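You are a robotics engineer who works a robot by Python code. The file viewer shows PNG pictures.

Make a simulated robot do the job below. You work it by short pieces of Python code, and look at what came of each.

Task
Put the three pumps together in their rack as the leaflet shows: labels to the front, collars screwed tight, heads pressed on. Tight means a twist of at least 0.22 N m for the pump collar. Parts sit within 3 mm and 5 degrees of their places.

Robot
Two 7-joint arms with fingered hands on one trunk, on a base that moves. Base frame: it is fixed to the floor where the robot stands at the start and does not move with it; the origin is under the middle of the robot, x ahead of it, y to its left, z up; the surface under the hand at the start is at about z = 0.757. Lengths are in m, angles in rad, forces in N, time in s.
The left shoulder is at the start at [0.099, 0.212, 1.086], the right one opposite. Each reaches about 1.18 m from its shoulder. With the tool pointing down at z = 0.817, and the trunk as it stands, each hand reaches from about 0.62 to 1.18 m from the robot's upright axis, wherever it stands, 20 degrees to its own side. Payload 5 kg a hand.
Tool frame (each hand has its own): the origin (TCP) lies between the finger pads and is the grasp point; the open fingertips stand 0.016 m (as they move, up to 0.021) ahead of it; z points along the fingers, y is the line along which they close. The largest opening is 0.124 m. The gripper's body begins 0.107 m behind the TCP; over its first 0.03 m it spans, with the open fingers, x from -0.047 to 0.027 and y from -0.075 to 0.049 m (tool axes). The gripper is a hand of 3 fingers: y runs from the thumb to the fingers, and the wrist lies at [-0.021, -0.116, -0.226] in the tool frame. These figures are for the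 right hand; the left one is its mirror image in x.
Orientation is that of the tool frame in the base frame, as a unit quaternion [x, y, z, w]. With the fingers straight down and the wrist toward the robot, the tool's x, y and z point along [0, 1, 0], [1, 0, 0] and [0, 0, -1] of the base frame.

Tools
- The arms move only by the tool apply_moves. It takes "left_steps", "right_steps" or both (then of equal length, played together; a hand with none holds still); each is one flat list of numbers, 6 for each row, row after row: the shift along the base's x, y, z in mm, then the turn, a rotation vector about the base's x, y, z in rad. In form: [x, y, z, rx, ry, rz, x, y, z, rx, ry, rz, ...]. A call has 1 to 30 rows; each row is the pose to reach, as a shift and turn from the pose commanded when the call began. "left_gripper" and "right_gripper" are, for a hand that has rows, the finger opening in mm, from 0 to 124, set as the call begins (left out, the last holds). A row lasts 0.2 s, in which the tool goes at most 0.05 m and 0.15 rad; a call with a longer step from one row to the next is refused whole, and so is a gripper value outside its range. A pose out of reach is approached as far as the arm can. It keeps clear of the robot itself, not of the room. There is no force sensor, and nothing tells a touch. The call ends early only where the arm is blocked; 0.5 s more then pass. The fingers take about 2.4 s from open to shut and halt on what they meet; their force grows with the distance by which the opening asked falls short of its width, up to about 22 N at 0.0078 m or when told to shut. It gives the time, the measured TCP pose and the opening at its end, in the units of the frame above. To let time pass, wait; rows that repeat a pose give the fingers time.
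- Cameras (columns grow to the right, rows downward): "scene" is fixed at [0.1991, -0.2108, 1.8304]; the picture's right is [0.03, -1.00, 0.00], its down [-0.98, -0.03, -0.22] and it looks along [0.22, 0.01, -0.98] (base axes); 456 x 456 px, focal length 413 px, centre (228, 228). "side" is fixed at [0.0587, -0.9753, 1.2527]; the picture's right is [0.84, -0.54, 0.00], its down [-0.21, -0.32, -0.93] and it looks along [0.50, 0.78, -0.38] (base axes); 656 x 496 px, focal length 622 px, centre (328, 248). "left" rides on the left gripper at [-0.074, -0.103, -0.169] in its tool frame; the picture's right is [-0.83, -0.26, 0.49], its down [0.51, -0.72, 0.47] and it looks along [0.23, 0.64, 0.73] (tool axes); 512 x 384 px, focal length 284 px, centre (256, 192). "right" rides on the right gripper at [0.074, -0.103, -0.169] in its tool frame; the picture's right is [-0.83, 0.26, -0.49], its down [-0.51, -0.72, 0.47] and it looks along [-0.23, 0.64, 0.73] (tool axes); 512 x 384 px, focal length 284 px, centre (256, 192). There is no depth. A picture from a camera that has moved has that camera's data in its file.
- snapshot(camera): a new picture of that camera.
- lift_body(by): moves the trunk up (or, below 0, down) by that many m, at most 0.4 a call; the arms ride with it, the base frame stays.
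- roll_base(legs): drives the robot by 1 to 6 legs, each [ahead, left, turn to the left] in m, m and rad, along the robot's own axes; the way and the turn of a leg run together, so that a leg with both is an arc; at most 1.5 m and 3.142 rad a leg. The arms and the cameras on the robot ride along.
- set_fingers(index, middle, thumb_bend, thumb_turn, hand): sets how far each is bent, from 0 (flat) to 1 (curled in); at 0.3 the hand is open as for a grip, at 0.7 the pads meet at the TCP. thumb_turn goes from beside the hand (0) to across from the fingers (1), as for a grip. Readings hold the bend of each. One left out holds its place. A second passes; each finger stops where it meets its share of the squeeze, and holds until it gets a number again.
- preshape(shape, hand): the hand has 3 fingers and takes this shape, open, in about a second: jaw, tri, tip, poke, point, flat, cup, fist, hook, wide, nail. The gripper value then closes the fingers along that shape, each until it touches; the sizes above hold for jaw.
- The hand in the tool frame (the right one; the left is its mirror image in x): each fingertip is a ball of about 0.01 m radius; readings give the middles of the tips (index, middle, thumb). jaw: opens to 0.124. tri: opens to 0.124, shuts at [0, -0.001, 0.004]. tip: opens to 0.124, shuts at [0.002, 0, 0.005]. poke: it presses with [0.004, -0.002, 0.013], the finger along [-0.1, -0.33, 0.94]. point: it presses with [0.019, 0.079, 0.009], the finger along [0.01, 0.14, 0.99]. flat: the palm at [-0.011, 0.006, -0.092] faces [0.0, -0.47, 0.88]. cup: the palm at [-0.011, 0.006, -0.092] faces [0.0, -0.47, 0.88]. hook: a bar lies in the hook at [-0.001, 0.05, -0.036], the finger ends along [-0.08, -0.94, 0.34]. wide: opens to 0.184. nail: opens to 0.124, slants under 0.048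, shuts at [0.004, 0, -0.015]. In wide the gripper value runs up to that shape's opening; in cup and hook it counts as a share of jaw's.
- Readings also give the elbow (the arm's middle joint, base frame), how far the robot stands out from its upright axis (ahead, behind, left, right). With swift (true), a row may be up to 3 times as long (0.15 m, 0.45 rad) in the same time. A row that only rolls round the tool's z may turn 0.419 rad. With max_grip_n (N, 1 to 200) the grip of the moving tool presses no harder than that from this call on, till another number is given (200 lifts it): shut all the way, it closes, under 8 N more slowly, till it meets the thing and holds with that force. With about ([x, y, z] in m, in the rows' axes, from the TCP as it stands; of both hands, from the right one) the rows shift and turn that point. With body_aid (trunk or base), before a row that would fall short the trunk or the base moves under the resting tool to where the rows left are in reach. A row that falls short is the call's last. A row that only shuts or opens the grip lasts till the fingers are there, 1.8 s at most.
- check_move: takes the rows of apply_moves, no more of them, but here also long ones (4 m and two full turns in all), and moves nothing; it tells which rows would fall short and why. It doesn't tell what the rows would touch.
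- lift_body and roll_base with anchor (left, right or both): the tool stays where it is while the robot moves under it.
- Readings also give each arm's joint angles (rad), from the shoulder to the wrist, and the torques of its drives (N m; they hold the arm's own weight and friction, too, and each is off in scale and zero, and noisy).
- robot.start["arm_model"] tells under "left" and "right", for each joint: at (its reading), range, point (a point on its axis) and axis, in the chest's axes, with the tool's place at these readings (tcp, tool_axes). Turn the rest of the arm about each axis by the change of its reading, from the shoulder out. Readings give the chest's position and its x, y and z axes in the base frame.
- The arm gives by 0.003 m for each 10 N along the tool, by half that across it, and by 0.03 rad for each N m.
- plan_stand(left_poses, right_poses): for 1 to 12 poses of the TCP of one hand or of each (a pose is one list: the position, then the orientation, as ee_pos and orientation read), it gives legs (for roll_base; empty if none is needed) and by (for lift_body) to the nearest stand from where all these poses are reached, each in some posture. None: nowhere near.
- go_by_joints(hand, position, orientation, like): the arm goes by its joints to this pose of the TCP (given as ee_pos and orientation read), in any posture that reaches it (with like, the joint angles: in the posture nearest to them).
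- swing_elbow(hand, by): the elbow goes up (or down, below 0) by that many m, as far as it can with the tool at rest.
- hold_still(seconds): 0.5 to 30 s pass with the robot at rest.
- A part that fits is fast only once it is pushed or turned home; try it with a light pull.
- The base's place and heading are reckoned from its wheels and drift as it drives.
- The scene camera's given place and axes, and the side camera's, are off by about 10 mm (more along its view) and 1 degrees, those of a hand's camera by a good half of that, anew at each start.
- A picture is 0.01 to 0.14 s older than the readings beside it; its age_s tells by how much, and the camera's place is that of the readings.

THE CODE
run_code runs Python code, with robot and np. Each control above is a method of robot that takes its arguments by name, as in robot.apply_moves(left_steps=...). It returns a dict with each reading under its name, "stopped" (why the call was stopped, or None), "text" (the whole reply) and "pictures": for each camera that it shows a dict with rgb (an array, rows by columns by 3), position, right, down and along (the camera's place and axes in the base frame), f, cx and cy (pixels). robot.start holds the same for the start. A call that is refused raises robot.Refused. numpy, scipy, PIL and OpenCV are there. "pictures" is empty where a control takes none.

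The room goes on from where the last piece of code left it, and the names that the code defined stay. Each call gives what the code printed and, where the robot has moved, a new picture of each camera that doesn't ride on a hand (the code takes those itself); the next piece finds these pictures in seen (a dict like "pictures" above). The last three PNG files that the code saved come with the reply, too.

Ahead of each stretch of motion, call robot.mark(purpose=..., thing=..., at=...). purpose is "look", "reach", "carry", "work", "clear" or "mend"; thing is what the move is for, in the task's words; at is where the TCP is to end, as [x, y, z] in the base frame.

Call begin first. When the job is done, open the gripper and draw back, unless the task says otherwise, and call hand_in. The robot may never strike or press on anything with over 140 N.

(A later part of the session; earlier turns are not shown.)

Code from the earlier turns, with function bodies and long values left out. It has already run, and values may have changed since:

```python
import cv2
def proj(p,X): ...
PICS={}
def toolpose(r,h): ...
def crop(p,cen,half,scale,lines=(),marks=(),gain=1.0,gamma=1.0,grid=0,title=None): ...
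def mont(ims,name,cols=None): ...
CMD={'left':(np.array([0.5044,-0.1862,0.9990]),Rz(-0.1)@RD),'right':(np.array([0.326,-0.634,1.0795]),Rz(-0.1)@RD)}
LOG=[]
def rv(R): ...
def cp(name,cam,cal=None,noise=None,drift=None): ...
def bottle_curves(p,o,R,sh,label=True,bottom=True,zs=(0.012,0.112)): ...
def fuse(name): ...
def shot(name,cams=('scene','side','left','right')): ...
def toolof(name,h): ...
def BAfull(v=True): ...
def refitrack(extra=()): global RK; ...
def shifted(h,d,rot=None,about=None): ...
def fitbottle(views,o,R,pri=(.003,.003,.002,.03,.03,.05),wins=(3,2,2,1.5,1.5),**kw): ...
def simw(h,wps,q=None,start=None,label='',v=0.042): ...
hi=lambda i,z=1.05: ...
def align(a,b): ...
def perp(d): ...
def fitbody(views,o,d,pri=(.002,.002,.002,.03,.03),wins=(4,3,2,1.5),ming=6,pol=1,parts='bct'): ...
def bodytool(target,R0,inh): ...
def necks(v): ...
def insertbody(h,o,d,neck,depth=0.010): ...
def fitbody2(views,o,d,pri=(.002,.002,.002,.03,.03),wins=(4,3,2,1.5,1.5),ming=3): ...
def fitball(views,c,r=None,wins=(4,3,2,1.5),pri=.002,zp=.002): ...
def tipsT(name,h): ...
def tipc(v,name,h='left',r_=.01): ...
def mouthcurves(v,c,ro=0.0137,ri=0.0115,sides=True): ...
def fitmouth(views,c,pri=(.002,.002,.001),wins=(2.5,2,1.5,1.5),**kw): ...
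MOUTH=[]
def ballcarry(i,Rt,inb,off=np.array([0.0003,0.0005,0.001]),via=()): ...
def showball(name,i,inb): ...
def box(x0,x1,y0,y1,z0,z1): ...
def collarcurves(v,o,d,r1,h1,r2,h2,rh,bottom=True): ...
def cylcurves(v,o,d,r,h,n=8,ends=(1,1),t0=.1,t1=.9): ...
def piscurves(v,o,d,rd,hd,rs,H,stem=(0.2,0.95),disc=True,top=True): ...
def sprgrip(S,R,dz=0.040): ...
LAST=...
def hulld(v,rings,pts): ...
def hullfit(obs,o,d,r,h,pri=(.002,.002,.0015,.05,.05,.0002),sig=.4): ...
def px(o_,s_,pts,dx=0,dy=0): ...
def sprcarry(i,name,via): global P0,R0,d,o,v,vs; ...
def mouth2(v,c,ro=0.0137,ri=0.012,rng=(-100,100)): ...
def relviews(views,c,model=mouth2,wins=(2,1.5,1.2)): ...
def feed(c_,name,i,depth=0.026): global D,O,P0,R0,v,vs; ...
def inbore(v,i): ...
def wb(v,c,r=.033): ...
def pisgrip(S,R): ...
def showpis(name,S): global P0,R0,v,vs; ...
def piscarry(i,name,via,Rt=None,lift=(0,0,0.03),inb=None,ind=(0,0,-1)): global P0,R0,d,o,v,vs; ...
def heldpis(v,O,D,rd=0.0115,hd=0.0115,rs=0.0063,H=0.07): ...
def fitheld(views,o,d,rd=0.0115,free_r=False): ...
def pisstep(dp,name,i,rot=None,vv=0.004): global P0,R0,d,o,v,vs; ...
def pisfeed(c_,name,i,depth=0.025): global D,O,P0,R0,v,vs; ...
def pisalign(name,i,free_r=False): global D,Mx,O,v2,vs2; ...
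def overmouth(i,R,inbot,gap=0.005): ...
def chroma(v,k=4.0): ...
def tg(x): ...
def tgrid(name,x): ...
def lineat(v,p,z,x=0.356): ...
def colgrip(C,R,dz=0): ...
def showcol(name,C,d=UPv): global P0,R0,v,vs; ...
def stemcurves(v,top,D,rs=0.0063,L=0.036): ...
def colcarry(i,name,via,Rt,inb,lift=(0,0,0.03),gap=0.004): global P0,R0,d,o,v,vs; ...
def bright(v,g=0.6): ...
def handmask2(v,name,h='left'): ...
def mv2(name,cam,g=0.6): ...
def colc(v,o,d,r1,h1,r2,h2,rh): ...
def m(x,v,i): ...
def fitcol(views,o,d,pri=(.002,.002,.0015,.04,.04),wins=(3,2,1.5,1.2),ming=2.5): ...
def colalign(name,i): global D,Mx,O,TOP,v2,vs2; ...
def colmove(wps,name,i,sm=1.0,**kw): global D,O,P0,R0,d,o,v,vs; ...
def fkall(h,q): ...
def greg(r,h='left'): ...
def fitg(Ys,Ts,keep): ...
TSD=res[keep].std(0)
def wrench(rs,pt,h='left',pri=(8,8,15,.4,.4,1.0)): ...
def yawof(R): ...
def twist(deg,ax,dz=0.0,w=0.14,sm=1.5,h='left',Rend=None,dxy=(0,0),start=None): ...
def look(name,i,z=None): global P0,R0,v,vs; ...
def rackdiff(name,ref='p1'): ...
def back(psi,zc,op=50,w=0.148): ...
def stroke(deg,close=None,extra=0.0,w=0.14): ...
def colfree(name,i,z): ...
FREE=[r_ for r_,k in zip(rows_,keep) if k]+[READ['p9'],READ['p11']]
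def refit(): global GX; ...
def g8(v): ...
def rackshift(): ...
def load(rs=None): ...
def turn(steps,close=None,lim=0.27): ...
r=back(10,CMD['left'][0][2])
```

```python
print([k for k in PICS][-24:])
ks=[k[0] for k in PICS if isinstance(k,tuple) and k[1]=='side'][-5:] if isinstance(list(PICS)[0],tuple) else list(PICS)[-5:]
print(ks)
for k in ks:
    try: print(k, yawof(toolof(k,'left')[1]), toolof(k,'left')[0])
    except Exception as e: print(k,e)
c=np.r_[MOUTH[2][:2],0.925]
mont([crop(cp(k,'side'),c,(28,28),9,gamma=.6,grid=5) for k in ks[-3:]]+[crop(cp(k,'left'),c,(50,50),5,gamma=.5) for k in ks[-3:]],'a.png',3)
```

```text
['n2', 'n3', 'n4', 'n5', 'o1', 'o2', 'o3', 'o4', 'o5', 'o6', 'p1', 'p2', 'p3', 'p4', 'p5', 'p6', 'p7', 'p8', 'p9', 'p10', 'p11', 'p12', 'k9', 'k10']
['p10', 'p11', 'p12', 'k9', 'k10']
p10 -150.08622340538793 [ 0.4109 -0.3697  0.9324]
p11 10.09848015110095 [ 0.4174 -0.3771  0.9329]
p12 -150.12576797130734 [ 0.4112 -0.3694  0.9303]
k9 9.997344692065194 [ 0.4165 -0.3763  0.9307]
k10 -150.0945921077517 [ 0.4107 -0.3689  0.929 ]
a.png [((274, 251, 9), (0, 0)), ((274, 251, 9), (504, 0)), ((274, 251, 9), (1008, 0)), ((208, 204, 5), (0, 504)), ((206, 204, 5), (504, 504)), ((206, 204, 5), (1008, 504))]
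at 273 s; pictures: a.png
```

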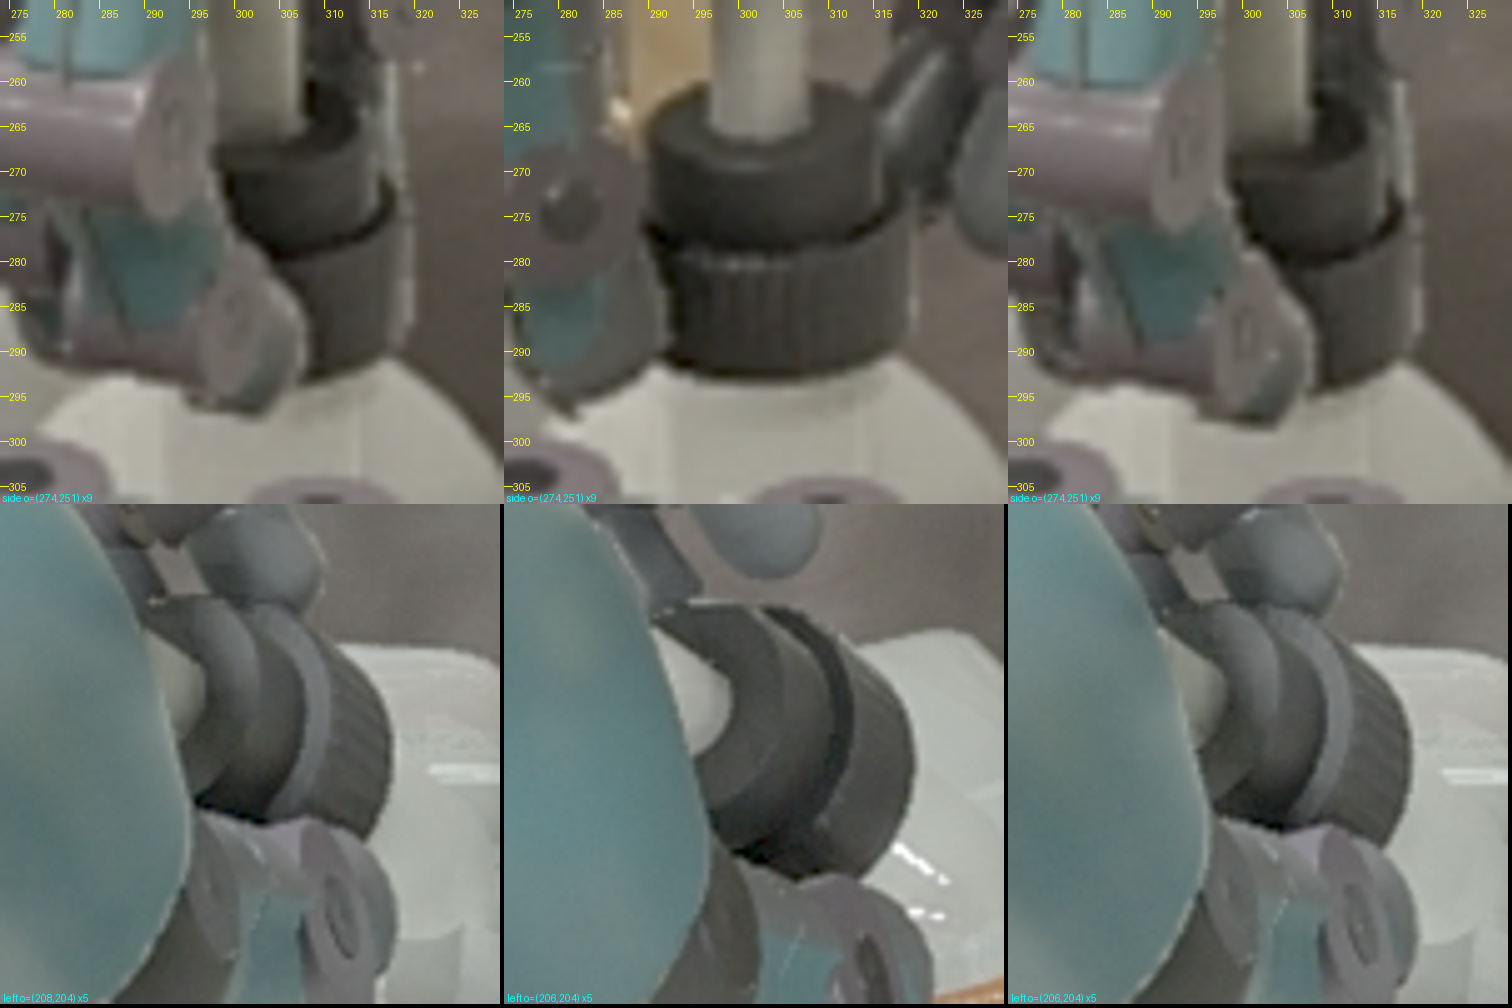

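```python
def gray(k,cam='side'):
    return cv2.cvtColor(np.asarray(cp(k,cam)['rgb']).astype(np.float32),cv2.COLOR_RGB2GRAY)
def edgey(k,x0,x1,y0,y1):
    g=gray(k)[y0:y1,x0:x1];lo=g[:2].mean(0);hi=g[-2:].mean(0)
    return y1-((g-lo)/(hi-lo)).sum(0)
for k in ['p8','p9','p10','p11','p12','k9','k10']:
    try:print(k,round(yawof(toolof(k,'left')[1])),np.round(edgey(k,308,316,286,299),2),np.round(edgey(k,308,316,286,299).mean(),2))
    except Exception as e:print(k,e)
vs=cp('k10','side');a=np.array([0.414,-0.392,0.913]);print(proj(vs,a),proj(vs,a-[0,0,.001]))
```

```text
p8 -150 [290.98 291.08 291.03 290.85 290.83 290.29 289.18 288.71] 290.37
p9 10 [292.4  292.01 292.   292.11 291.67 290.9  289.7  288.92] 291.21
p10 -150 [293.62 293.15 293.01 292.93 292.68 292.96 292.48 291.29] 292.77
p11 10 [293.31 292.93 292.8  292.93 292.5  292.05 291.32 290.67] 292.31
p12 -150 [294.46 294.39 294.18 294.12 293.85 293.55 292.84 292.12] 293.69
k9 10 [294.03 294.08 293.83 293.9  293.66 293.29 292.74 291.92] 293.43
k10 -150 [294.58 295.26 295.17 295.   294.94 294.36 293.63 293.03] 294.5
[310.6557 293.3324] [310.6697 294.06  ]
at 273 s; pictures: none, as the robot has not moved
```

```python
s=robot.snapshot(camera='left');print([k for k in s if k!='pictures']);print(s['text'][:300])
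print(len(FREE))
print(TSD)
for t,_,r in LOG[-14:]:
    p,R_=toolpose(r,'left');print(t,round(yawof(R_)),r['left_gripper_width'],r['left_joint torques'][4:],np.round(load([r])[0],2))
```

```text
['stopped', 'text', 'taken']
taken
72
[0.4749 0.3907 0.4241 0.3804 0.0803 0.0694 0.0522]
229.3 -50 0.0323 [-0.96, 0.84, -0.03] [ 0.5   1.2  -0.31 -0.32 -0.   -0.02]
230.2 -50 0.031 [-0.83, 0.12, -0.19] [ 1.11 -1.15 -5.15  0.38  0.09  0.03]
233.5 -150 0.031 [0.47, -0.57, -0.05] [-0.22 -0.1  -4.56  0.17  0.14 -0.09]
239.4 10 0.0503 [-1.55, -0.01, -0.08] [ 0.39 -1.47 -0.15  0.29  0.02  0.11]
245.4 -150 0.0339 [1.06, -0.32, -0.11] [-1.24 -0.82 -0.43  0.06 -0.06 -0.09]
251.2 10 0.0493 [-1.47, -0.16, -0.08] [ 0.92 -2.    0.2   0.46  0.3   0.23]
255.4 -85 0.0337 [0.17, 0.83, 0.03] [ 0.34 -1.59  0.33  0.38  0.26 -0.07]
257.0 -120 0.0328 [0.84, 0.19, -0.08] [ 0.83 -0.71  0.7   0.2   0.29 -0.23]
258.6 -150 0.0328 [0.9, -0.33, -0.01] [ 0.8  -1.59 -0.32  0.38  0.26 -0.17]
264.4 10 0.0491 [-1.71, -0.23, -0.09] [-0.2  -1.27 -0.34  0.36 -0.22  0.15]
267.8 -50 0.0319 [-0.93, 1.04, -0.14] [ 1.15 -0.47 -0.55 -0.17  0.18 -0.25]
269.4 -85 0.0322 [0.01, 0.74, 0.02] [-0.58 -1.73  0.26  0.52 -0.04  0.1 ]
271.1 -120 0.0321 [0.69, 0.11, -0.08] [ 0.1  -0.58 -0.49  0.2   0.11 -0.14]
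272.8 -150 0.0315 [0.89, -0.44, -0.16] [ 0.71 -0.69  0.35  0.2   0.14 -0.24]
at 273 s; pictures: none, as the robot has not moved
```

```python
r=back(10,CMD['left'][0][2]+0.0004)
print(r['time_s'],r['stopped'],r['left_elbow'],r['left_gripper_width'])
look('k11',2)
x=colfree('k11',2,0.9125)
print(rackshift())
for k in ['p9','p11','k9','k11']:print(k,np.round(edgey(k,296,314,287,300).mean(),2))
```

```text
278.9 None [0.285, 0.0567, 1.0497] 0.0496
('k11', 'left') table (13, array([-0.1, -1.5])) leaflet (39, array([ 0.8, -2.1]))
yaw 9.9 [0.7516 2.0768 1.245 ]
collar [ 0.4149 -0.3712  0.912 ] wrench [ 0.25 -1.36  0.9   0.36  0.01  0.17]
a.png [((199, 197, 7), (0, 0)), ((262, 231, 10), (800, 0))]
fit [(38, 78, 0.27), (53, 78, 0.24)]
collar [ 0.4147 -0.3717  0.9122 -0.0006 -0.0106] [0.2  0.15 0.21 7.08 6.01]
b.png [((197, 196, 7), (0, 0)), ((269, 244, 12), (798, 0))]
[-0.02  0.02  0.09  0.01]
p9 292.04
p11 293.03
k9 294.07
k11 295.16
at 279 s; pictures: scene, side, a.png, b.png
```

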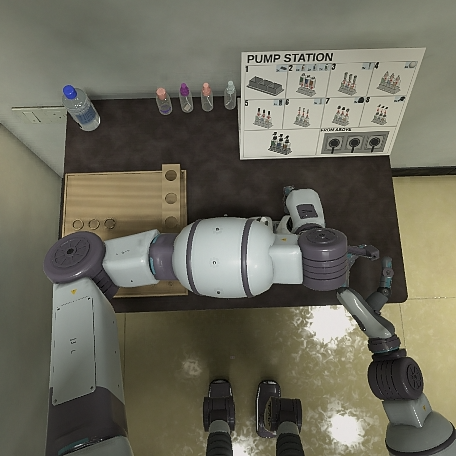

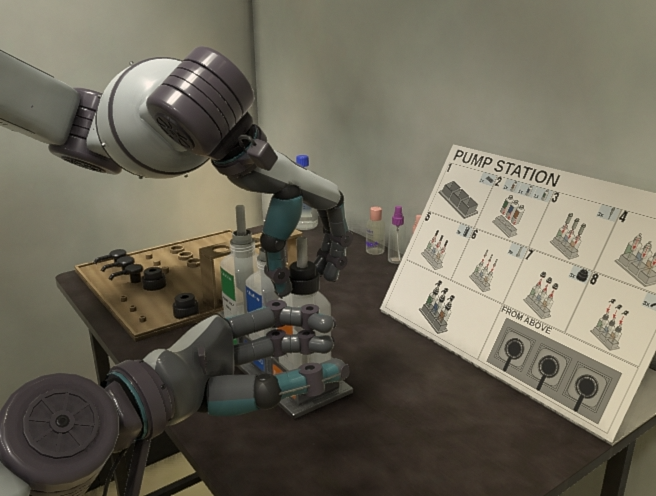

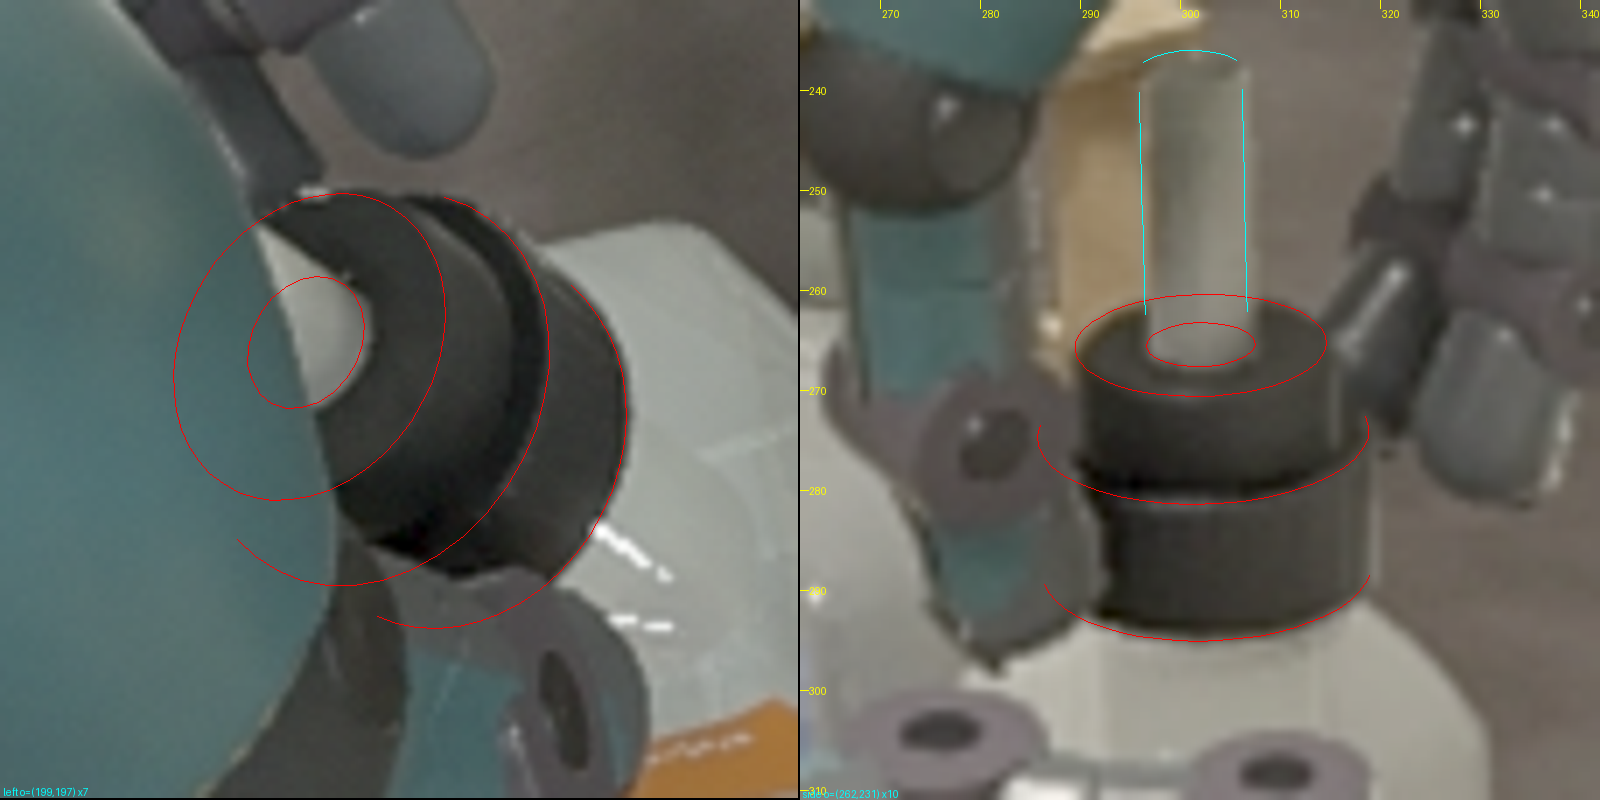

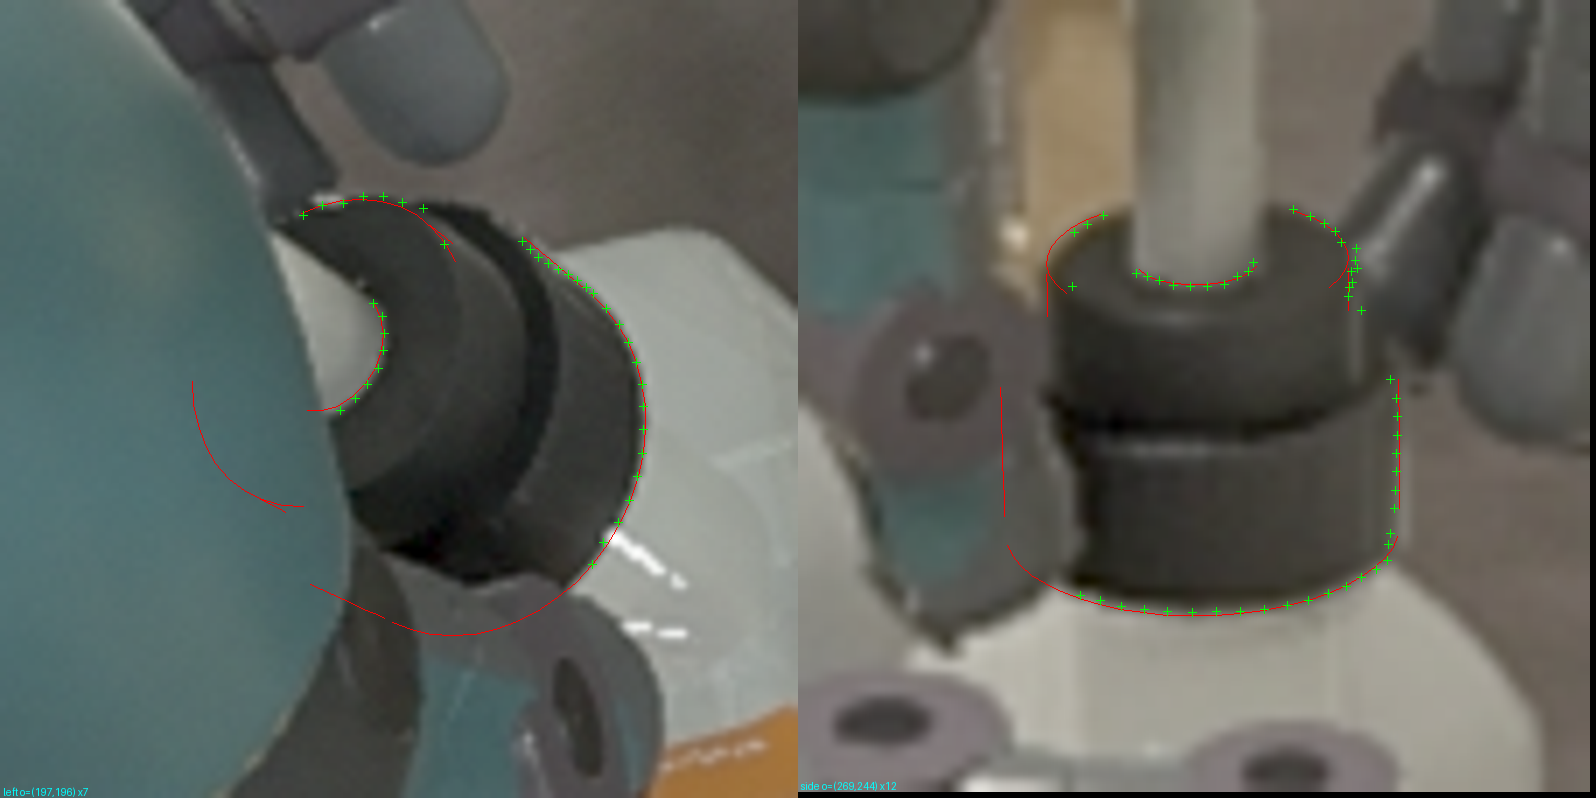

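```python
PITCH=0.0032
ok=turn([70,45,45],close=12,lim=0.33)
look('k12',2)
for k in ['p12','k10','k12']:print(k,np.round(edgey(k,309,316,287,300).mean(),2))
```

```text
left t 282.8 pos [ 0.411  -0.3773  0.929 ] dev mm [ 0.3 -0.3  1.8] mrad [ 1.  2. -4.] w 0.032 q [1.485, 0.635, -1.419, 2.093, 0.951, -1.049, 0.429] elb [0.2704, 0.1641, 1.1355]
   tips [[-0.0086, 0.0236, 0.0051], [0.0161, 0.0262, 0.0044], [0.0005, -0.0281, 0.0037]] bend [0.6, 0.59, 0.59, 1.0] tq [36.0, 3.69, 16.34, 10.1, -0.68, 0.98, -0.19]
rows 13 took 3.9
yaw -60 load [ 1.46 -0.79 -1.17 -0.02  0.26 -0.28] rack [-0.01  0.    0.04  0.01]
left t 285.0 pos [ 0.4081 -0.3741  0.9278] dev mm [-1.  -0.6  1. ] mrad [-5. -5. -3.] w 0.0318 q [1.573, 0.588, -1.454, 1.876, 1.641, -1.038, -0.67] elb [0.2968, 0.1439, 1.1607]
   tips [[-0.0082, 0.024, 0.0052], [0.0161, 0.0262, 0.0044], [0.0006, -0.0274, 0.0031]] bend [0.61, 0.59, 0.59, 1.0] tq [39.72, 1.92, 17.04, 8.65, 0.33, 0.64, -0.09]
rows 8 took 2.2
yaw -105 load [ 2.14 -2.59 -1.2   0.43  0.44 -0.29] rack [-0.02  0.01  0.1   0.02]
left t 287.1 pos [ 0.4101 -0.3684  0.9274] dev mm [-0.3  1.5  1. ] mrad [-0.  0.  4.] w 0.0324 q [1.602, 0.419, -1.456, 1.642, 1.908, -1.471, -1.438] elb [0.3321, 0.072, 1.1656]
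   tips [[-0.0088, 0.0236, 0.0045], [0.016, 0.0259, 0.0045], [-0.0019, -0.0277, 0.0042]] bend [0.61, 0.6, 0.59, 1.0] tq [42.39, -0.11, 17.0, 9.01, 1.14, -0.16, -0.02]
rows 8 took 2.1
yaw -150 load [ 0.31 -2.41 -0.75  0.3   0.36 -0.15] rack [-0.02  0.01  0.07  0.01]
('k12', 'left') table (4, array([-0.1, -0.9])) leaflet (0, None)
yaw -149.7 [0.72   1.0519 0.914 ]
collar [ 0.4149 -0.3722  0.9103] wrench [ 0.31 -2.42 -0.75  0.3   0.36 -0.15]
a.png [((199, 197, 7), (0, 0)), ((262, 231, 10), (800, 0))]
p12 293.66
k10 294.58
k12 295.8
at 287 s; pictures: scene, side, a.png
```

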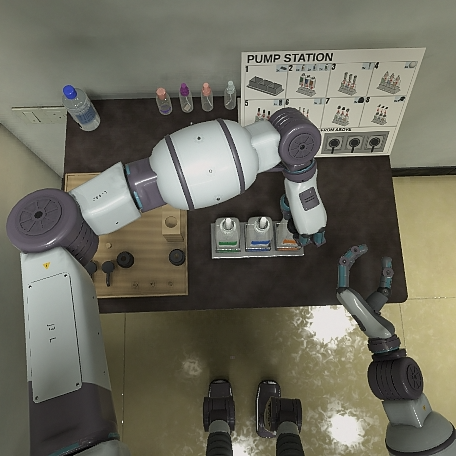

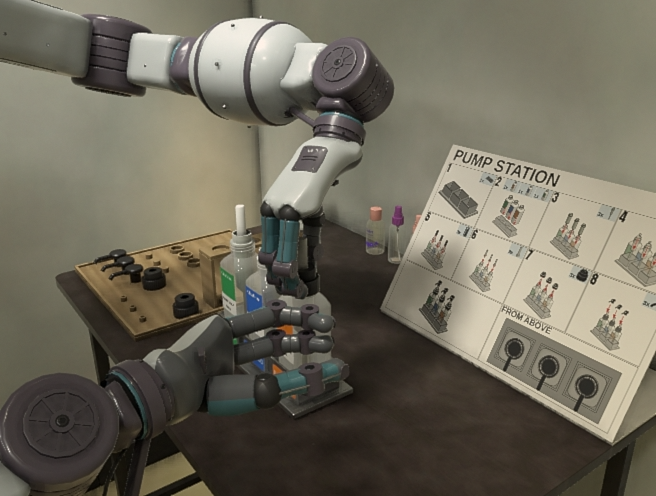

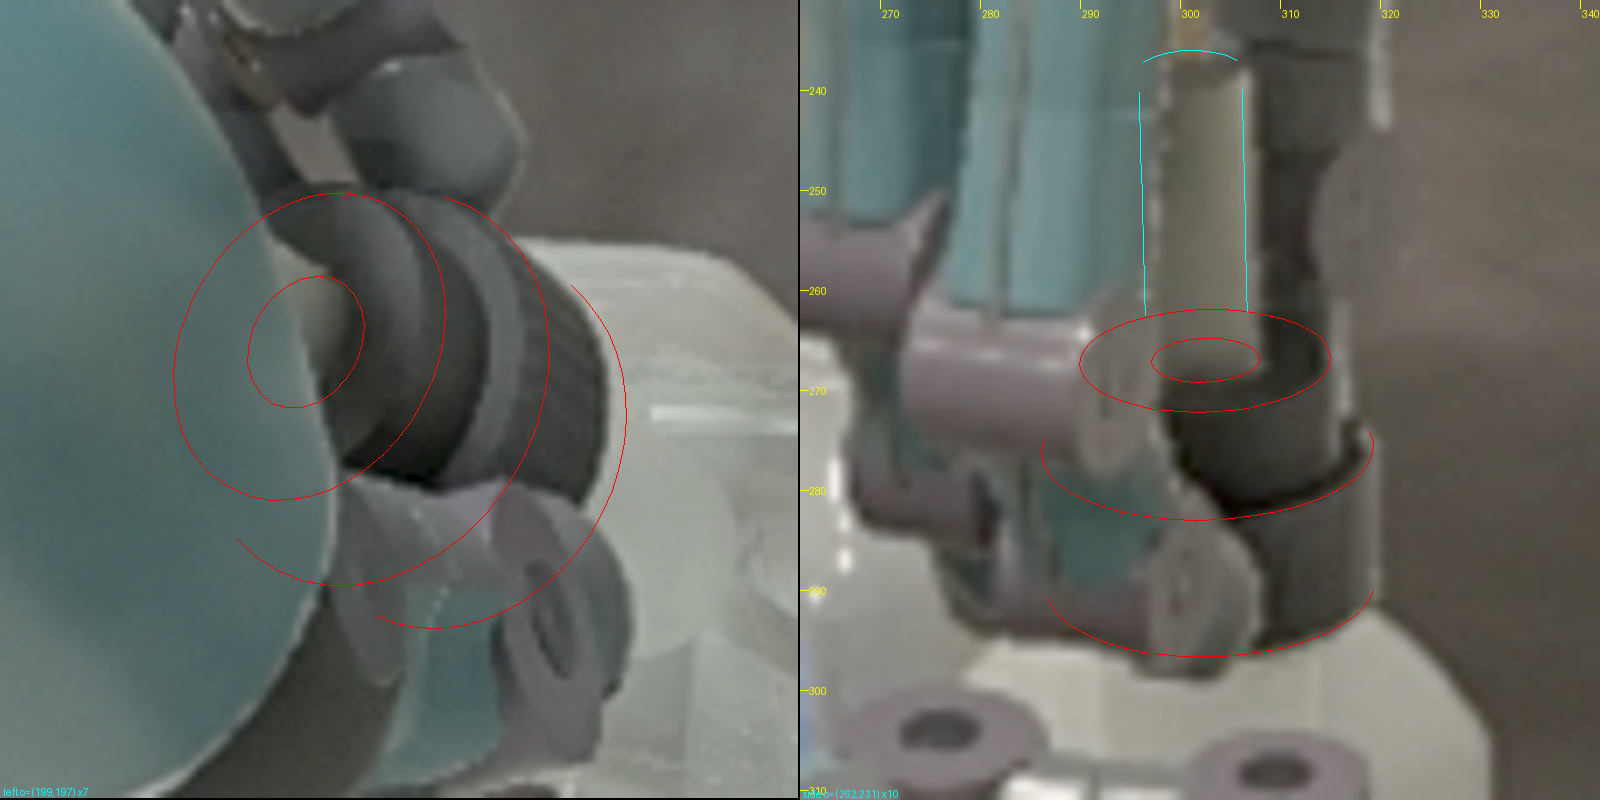

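```python
r=back(10,CMD['left'][0][2])
print(r['time_s'],r['stopped'],r['left_elbow'],r['left_gripper_width'],np.round(load()[0],2))
look('k13',2)
x=colfree('k13',2,0.911)
print(rackshift())
for k in ['p9','p11','k9','k11','k13']:print(k,np.round(edgey(k,296,314,287,301).mean(),2))
```

```text
293.2 None [0.2866, 0.0597, 1.0631] 0.0493 [ 1.15 -1.42 -0.83  0.34  0.    0.11]
('k13', 'left') table (15, array([ 0.6, -2.6])) leaflet (38, array([ 1.3, -3.1]))
yaw 10.0 [1.0047 0.1328 1.0219]
collar [ 0.4151 -0.3732  0.9104] wrench [ 1.15 -1.42 -0.83  0.34  0.    0.11]
a.png [((199, 197, 7), (0, 0)), ((262, 231, 10), (800, 0))]
fit [(39, 78, 0.22), (43, 78, 0.21)]
collar [ 0.4146 -0.3723  0.9108  0.0036 -0.0126] [0.22 0.15 0.22 7.45 6.16]
b.png [((196, 197, 7), (0, 0)), ((270, 245, 12), (798, 0))]
[-0.01  0.03  0.1   0.  ]
p9 292.16
p11 293.17
k9 294.24
k11 295.28
k13 296.34
at 293 s; pictures: scene, side, a.png, b.png
```

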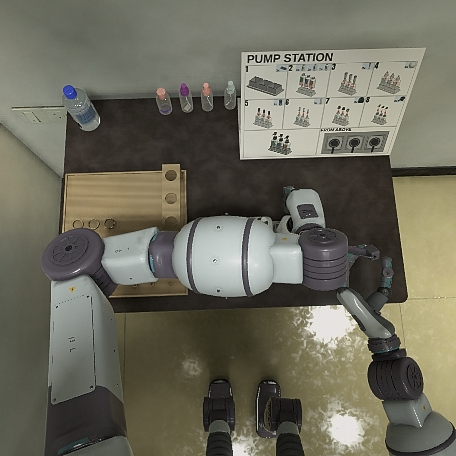

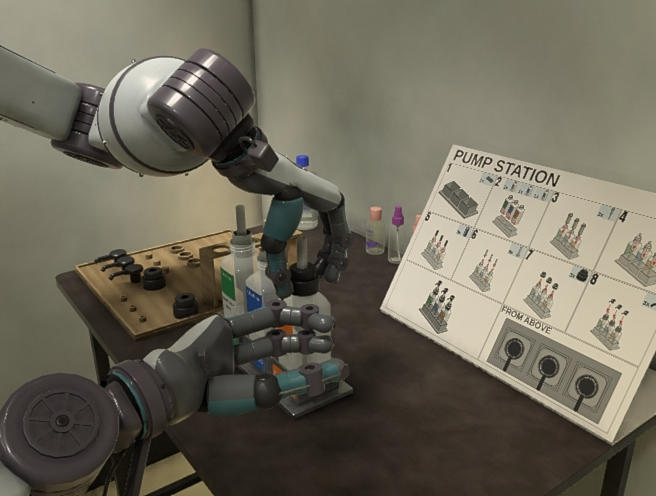

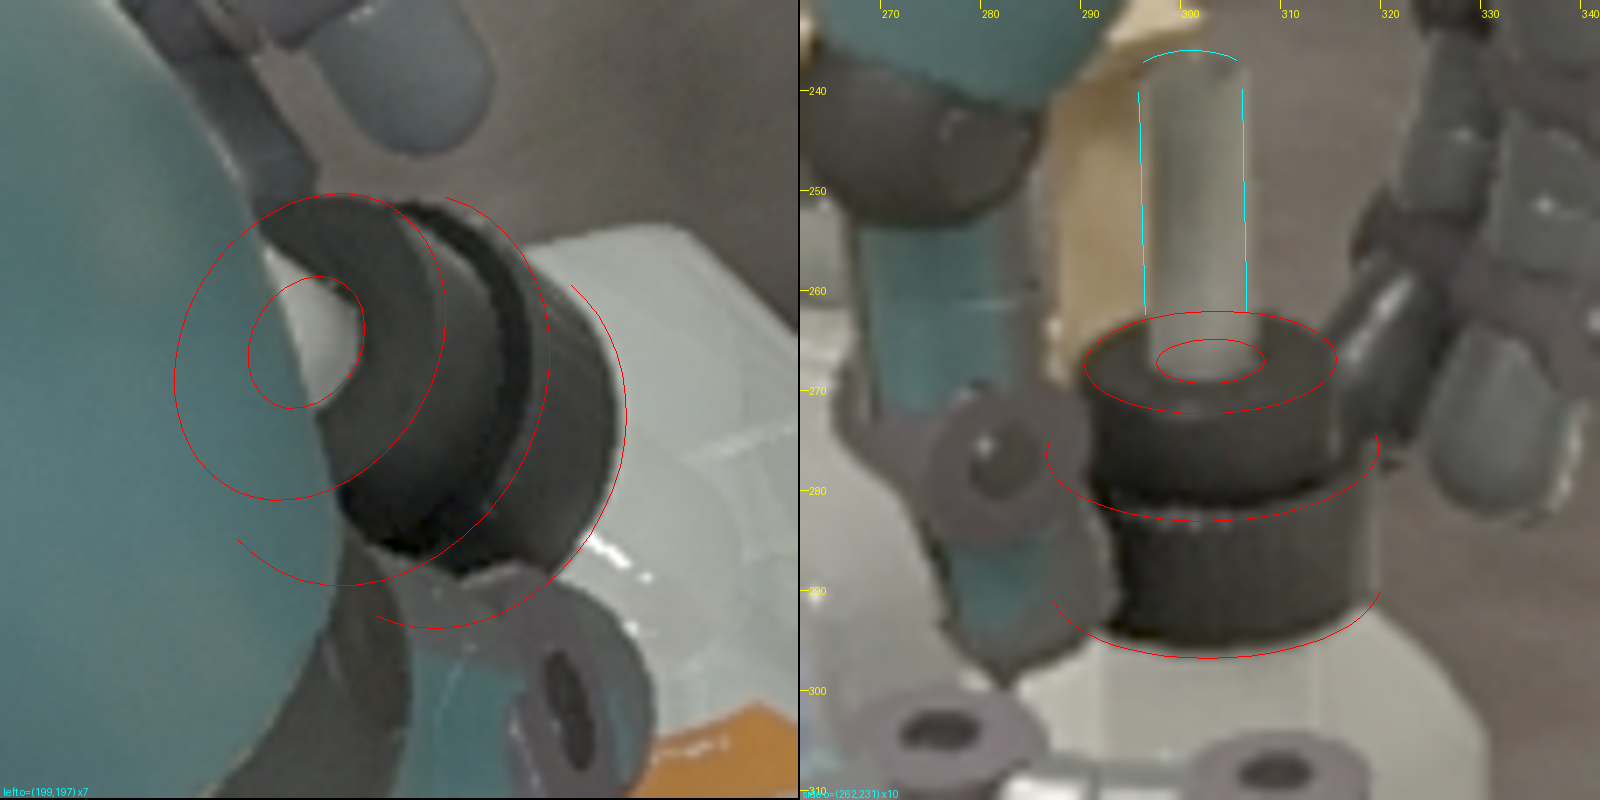

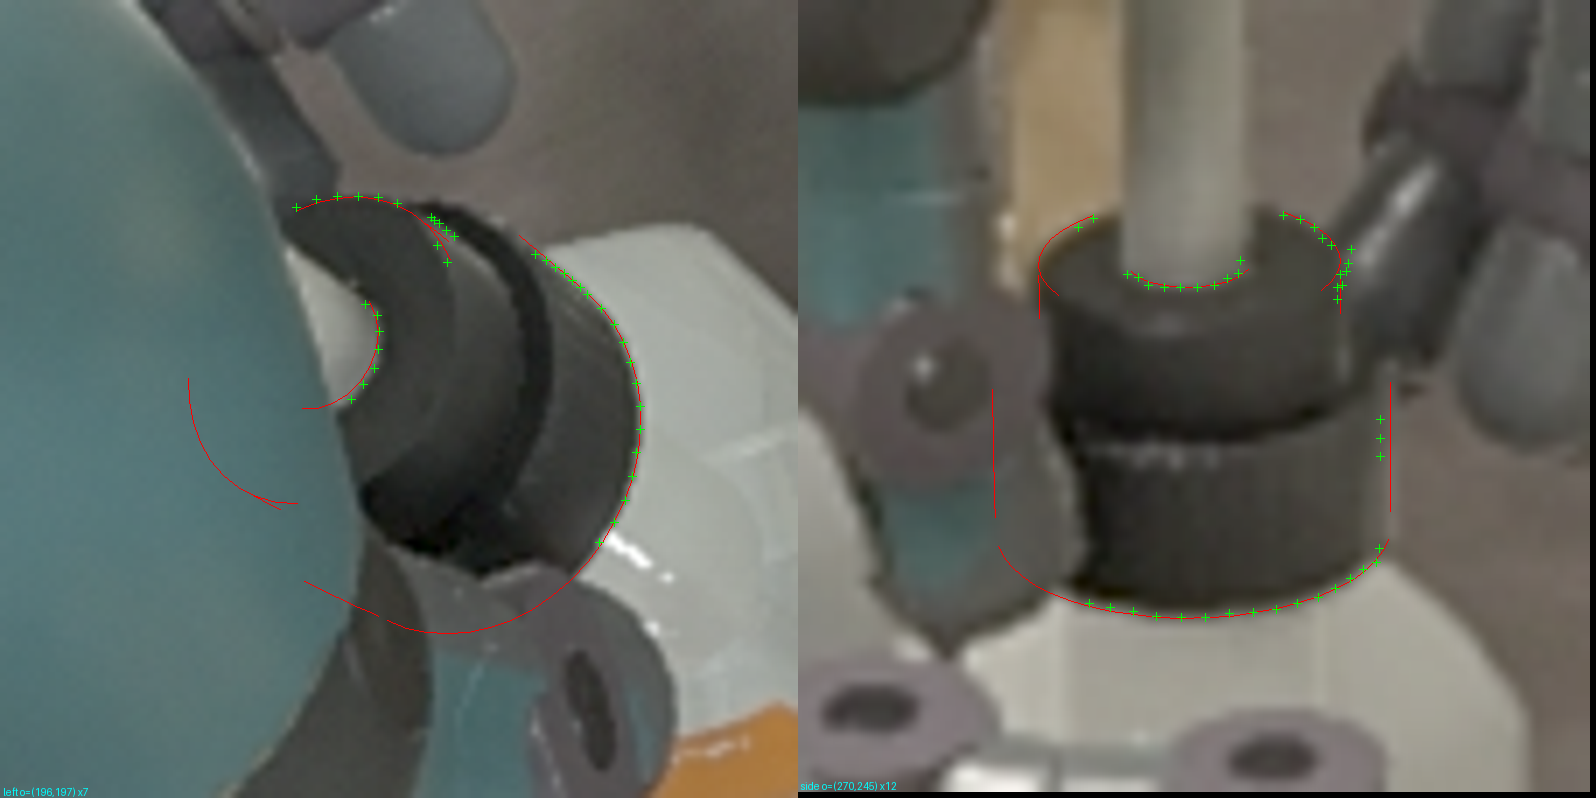

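```python
ok=turn([45,40,40,35],close=12,lim=0.40)
look('k14',2)
for k in ['p12','k10','k12','k14']:print(k,np.round(edgey(k,309,316,287,301).mean(),2))
```

```text
left t 296.5 pos [ 0.4116 -0.3792  0.927 ] dev mm [-1.  -1.1  1. ] mrad [-2. -1.  5.] w 0.0303 q [1.44, 0.583, -1.414, 2.164, 0.644, -1.3, 0.962] elb [0.2731, 0.1421, 1.1115]
   tips [[-0.0091, 0.018, 0.0032], [0.0155, 0.0278, 0.0043], [-0.0009, -0.0228, 0.0033]] bend [0.66, 0.58, 0.61, 1.0] tq [35.4, 6.22, 14.88, 9.44, -1.38, 0.0, -0.08]
rows 10 took 3.3
yaw -35 load [ 2.42  3.34 -2.35 -0.54  0.28 -0.21] rack [ 0.   -0.    0.01  0.02]
left t 298.6 pos [ 0.4056 -0.3767  0.9292] dev mm [-4.3 -0.7  3.6] mrad [ 3. -6.  1.] w 0.0193 q [1.557, 0.646, -1.485, 2.037, 1.189, -0.935, 0.089] elb [0.2794, 0.1677, 1.1627]
   tips [[-0.0082, 0.0105, 0.0031], [0.015, 0.0189, 0.0037], [-0.0012, -0.0156, 0.0032]] bend [0.71, 0.65, 0.64, 1.0] tq [37.57, 6.23, 17.0, 4.63, -1.89, 0.68, -0.38]
rows 7 took 2.1
yaw -75 load [ 8.73  0.03 -5.07 -0.11  0.42 -0.18] rack [ 0.13 -1.87  0.24 -0.13]
halt
('k14', 'left') table (16, array([ 0.1, -1.3])) leaflet (5, array([ 1.4, -1.8]))
yaw -74.9 [-3.2493  0.3992  3.0727]
collar [ 0.4109 -0.3729  0.9117] wrench [ 8.73  0.03 -5.07 -0.11  0.42 -0.18]
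a.png [((199, 197, 7), (0, 0)), ((262, 231, 10), (800, 0))]
p12 293.7
k10 294.59
k12 295.79
k14 280.3
at 299 s; pictures: scene, side, a.png
```

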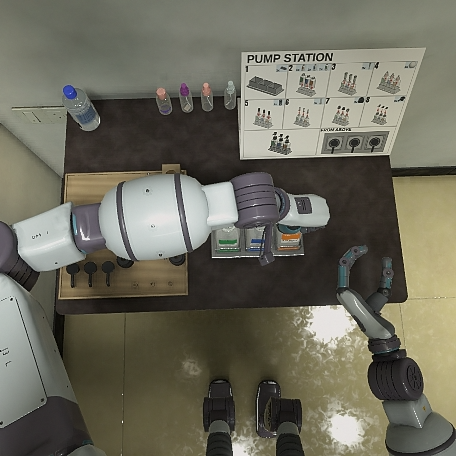

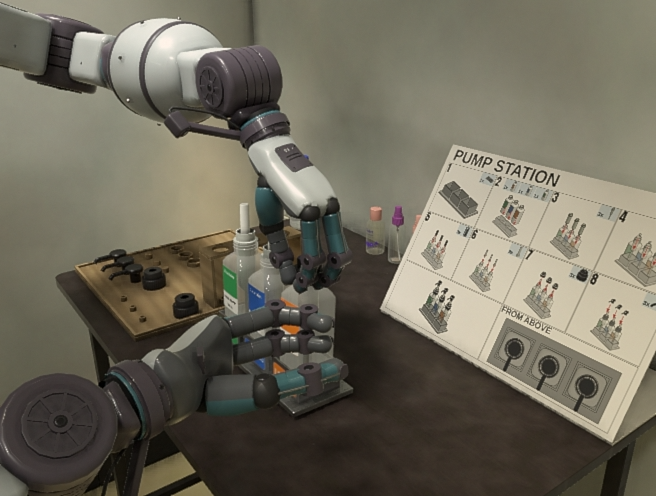

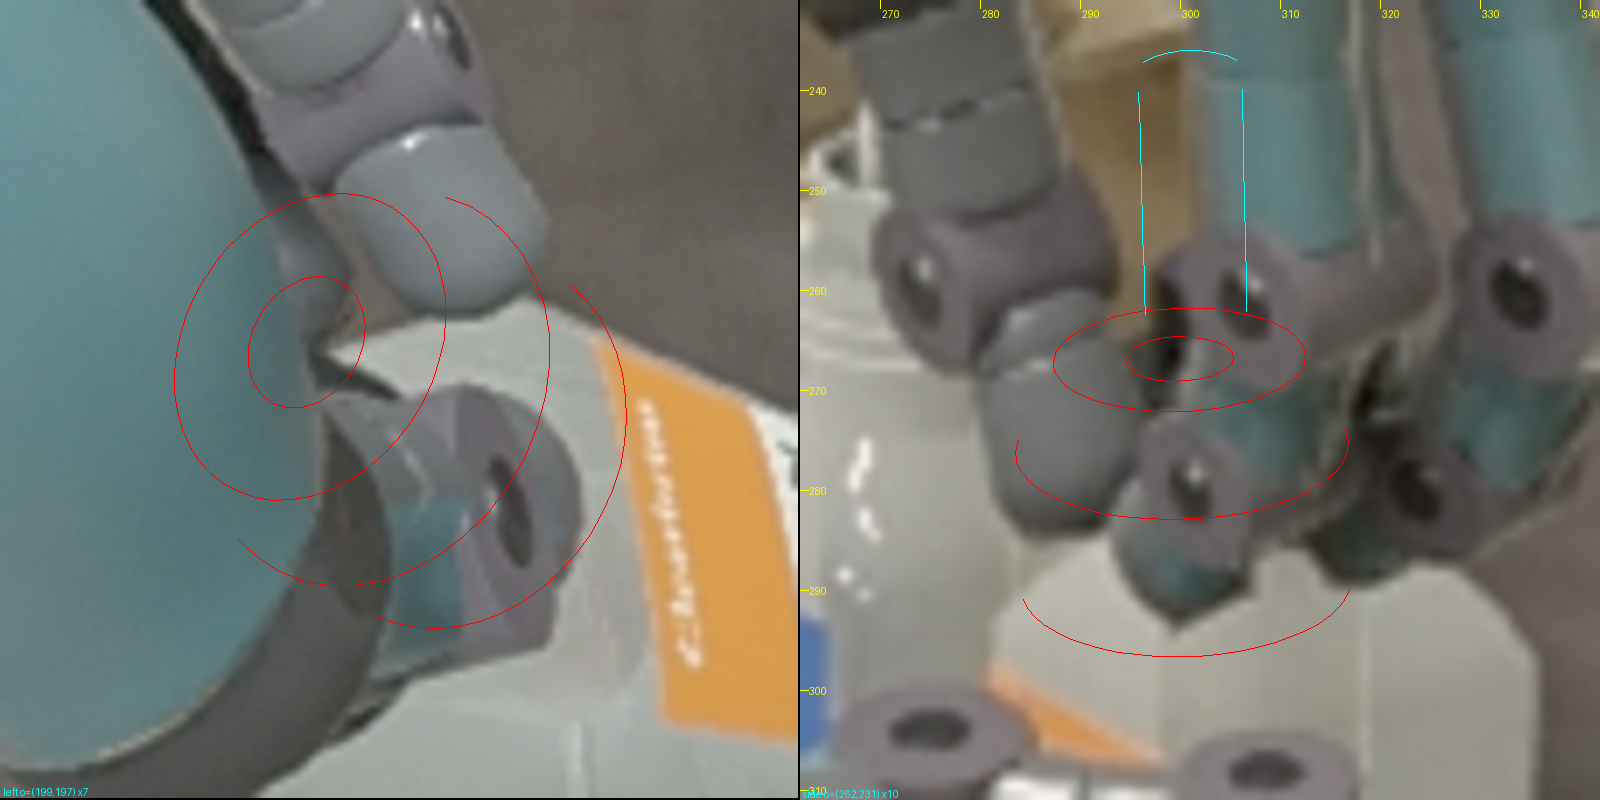

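```python
shot('k15',('scene','side','left','right'))
from PIL import Image
def big(k,cam,box,s):
    return Image.fromarray(np.asarray(cp(k,cam)['rgb']).astype(np.uint8)).crop(box).resize(((box[2]-box[0])*s,(box[3]-box[1])*s),Image.BICUBIC)
ims=[big(k,'side',(200,180,380,430),4) for k in('k12','k15')]
W_=Image.new('RGB',(1440,1000));W_.paste(ims[0],(0,0));W_.paste(ims[1],(720,0));W_.save('a.png')
ims=[big('k15','left',(0,0,512,384),2),big('k15','right',(0,0,512,384),2)]
W_=Image.new('RGB',(2048,768));W_.paste(ims[0],(0,0));W_.paste(ims[1],(1024,0));W_.save('b.png')
ims=[big(k,'scene',(200,190,340,280),6) for k in('k12','k15')]
W_=Image.new('RGB',(1680,540));W_.paste(ims[0],(0,0));W_.paste(ims[1],(840,0));W_.save('c.png')
print(LAST['text'])
```

```text
time_s: 298.6
left_ee_pos: [0.4056, -0.3767, 0.9292]
left_orientation: [0.991, 0.131, 0.003, -0.001]
left_gripper_width: 0.0193
left_shape: jaw
left_bend: [0.71, 0.65, 0.64, 1.0]
left_fingertips: [[-0.0082, 0.0105, 0.0031], [0.015, 0.0189, 0.0037], [-0.0012, -0.0156, 0.0032]]
left_joint angles: [1.557, 0.646, -1.485, 2.037, 1.189, -0.935, 0.089]
left_joint torques: [37.57, 6.23, 17.0, 4.63, -1.89, 0.68, -0.38]
left_elbow: [0.2794, 0.1677, 1.1627]
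right_ee_pos: [0.3395, -0.5417, 0.9319]
right_orientation: [0.135, 0.694, -0.134, 0.694]
right_gripper_width: 0.0402
right_shape: jaw
right_bend: [0.57, 0.57, 0.57, 1.0]
right_fingertips: [[0.0082, 0.0294, 0.0049], [-0.0151, 0.0286, 0.0055], [0.0002, -0.0318, 0.0041]]
right_joint angles: [-0.279, 0.463, -0.093, 2.395, -0.592, -0.168, -0.675]
right_joint torques: [-2.41, 9.18, 6.0, 17.71, -0.13, 1.22, 0.42]
right_elbow: [-0.3264, -0.7253, 0.9393]
left joints allow a turn about the tool's z of: [3.316, -2.618]
trunk travel left (down, up): [-0.493, 0.07]
robot x, y, heading: [-0.1491, -0.301, -0.001]
stands out: [0.608, 0.262, 0.548, 0.506]
chest position: [-0.119, -0.3008, 1.3126]
chest axes: [[0.9373, -0.0022, -0.3485], [0.0023, 1.0, -0.0001], [0.3485, -0.0007, 0.9373]]
at 299 s; pictures: a.png, c.png
```

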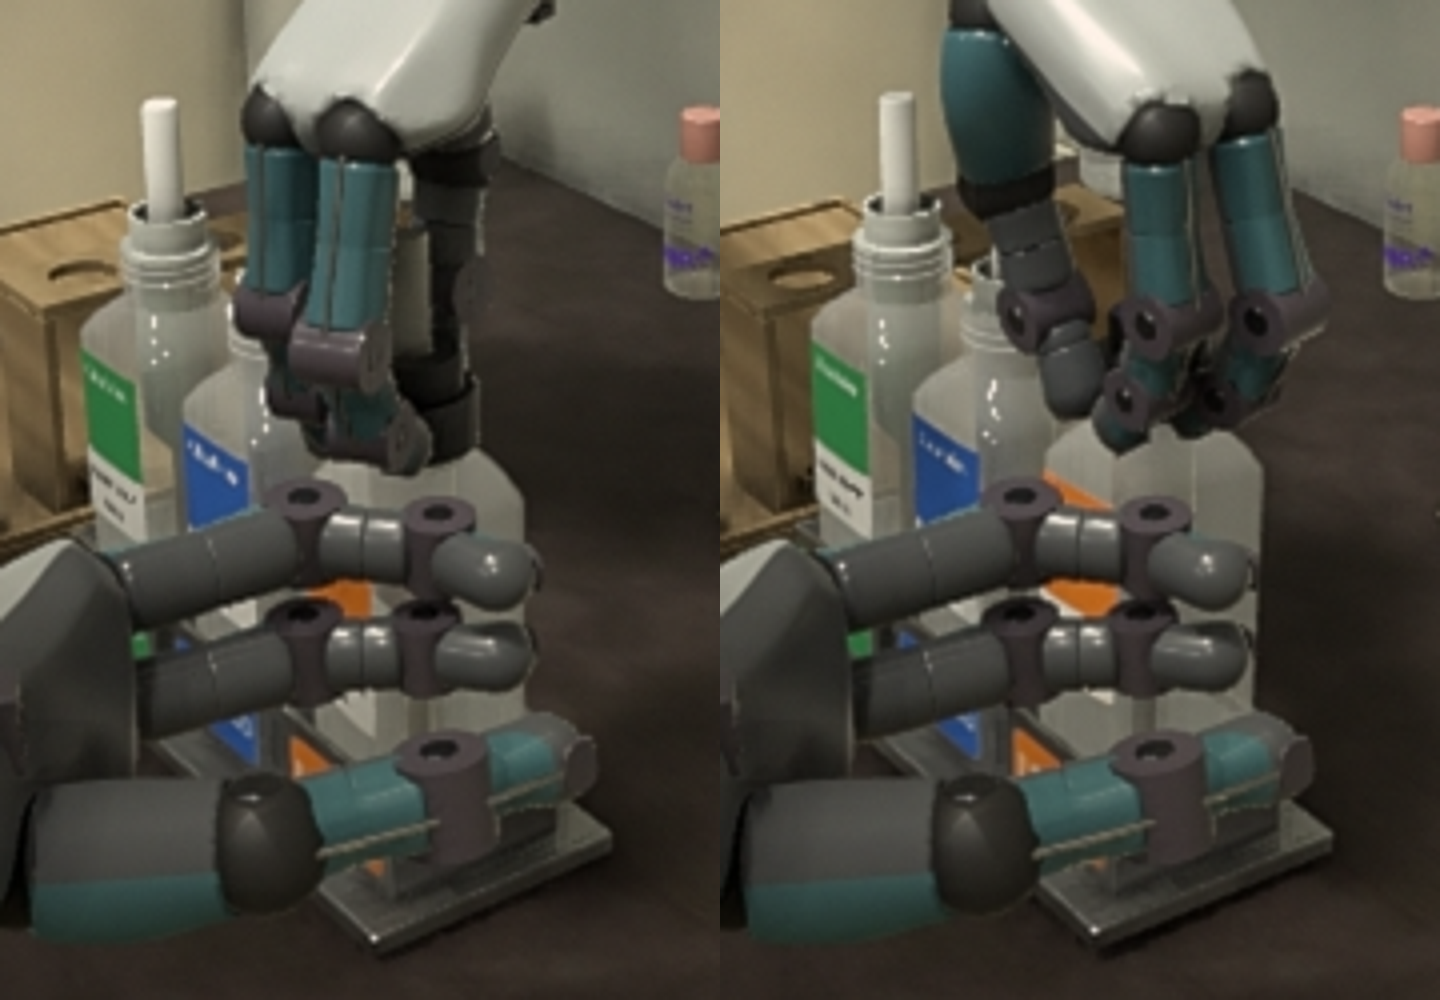

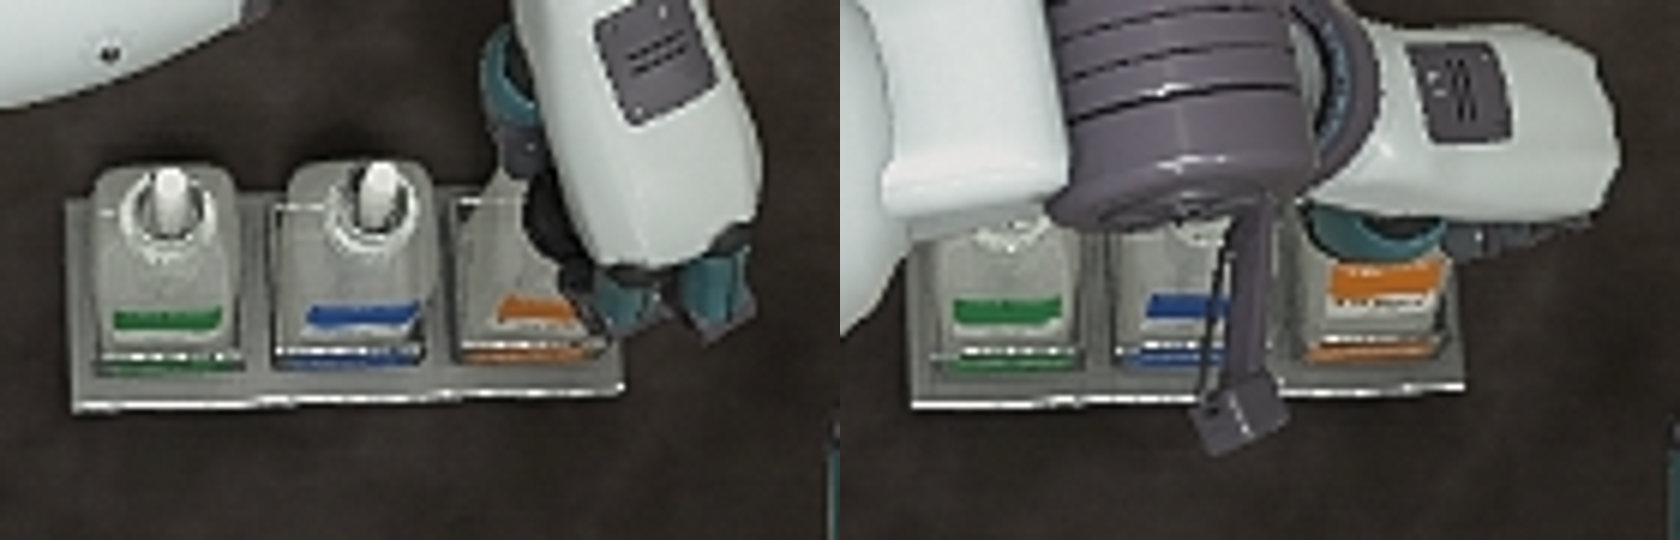

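```python
big('k15','left',(0,0,512,384),3).save('a.png');big('k15','right',(0,0,512,384),3).save('b.png')
```

```text
at 299 s; pictures: a.png, b.png
```

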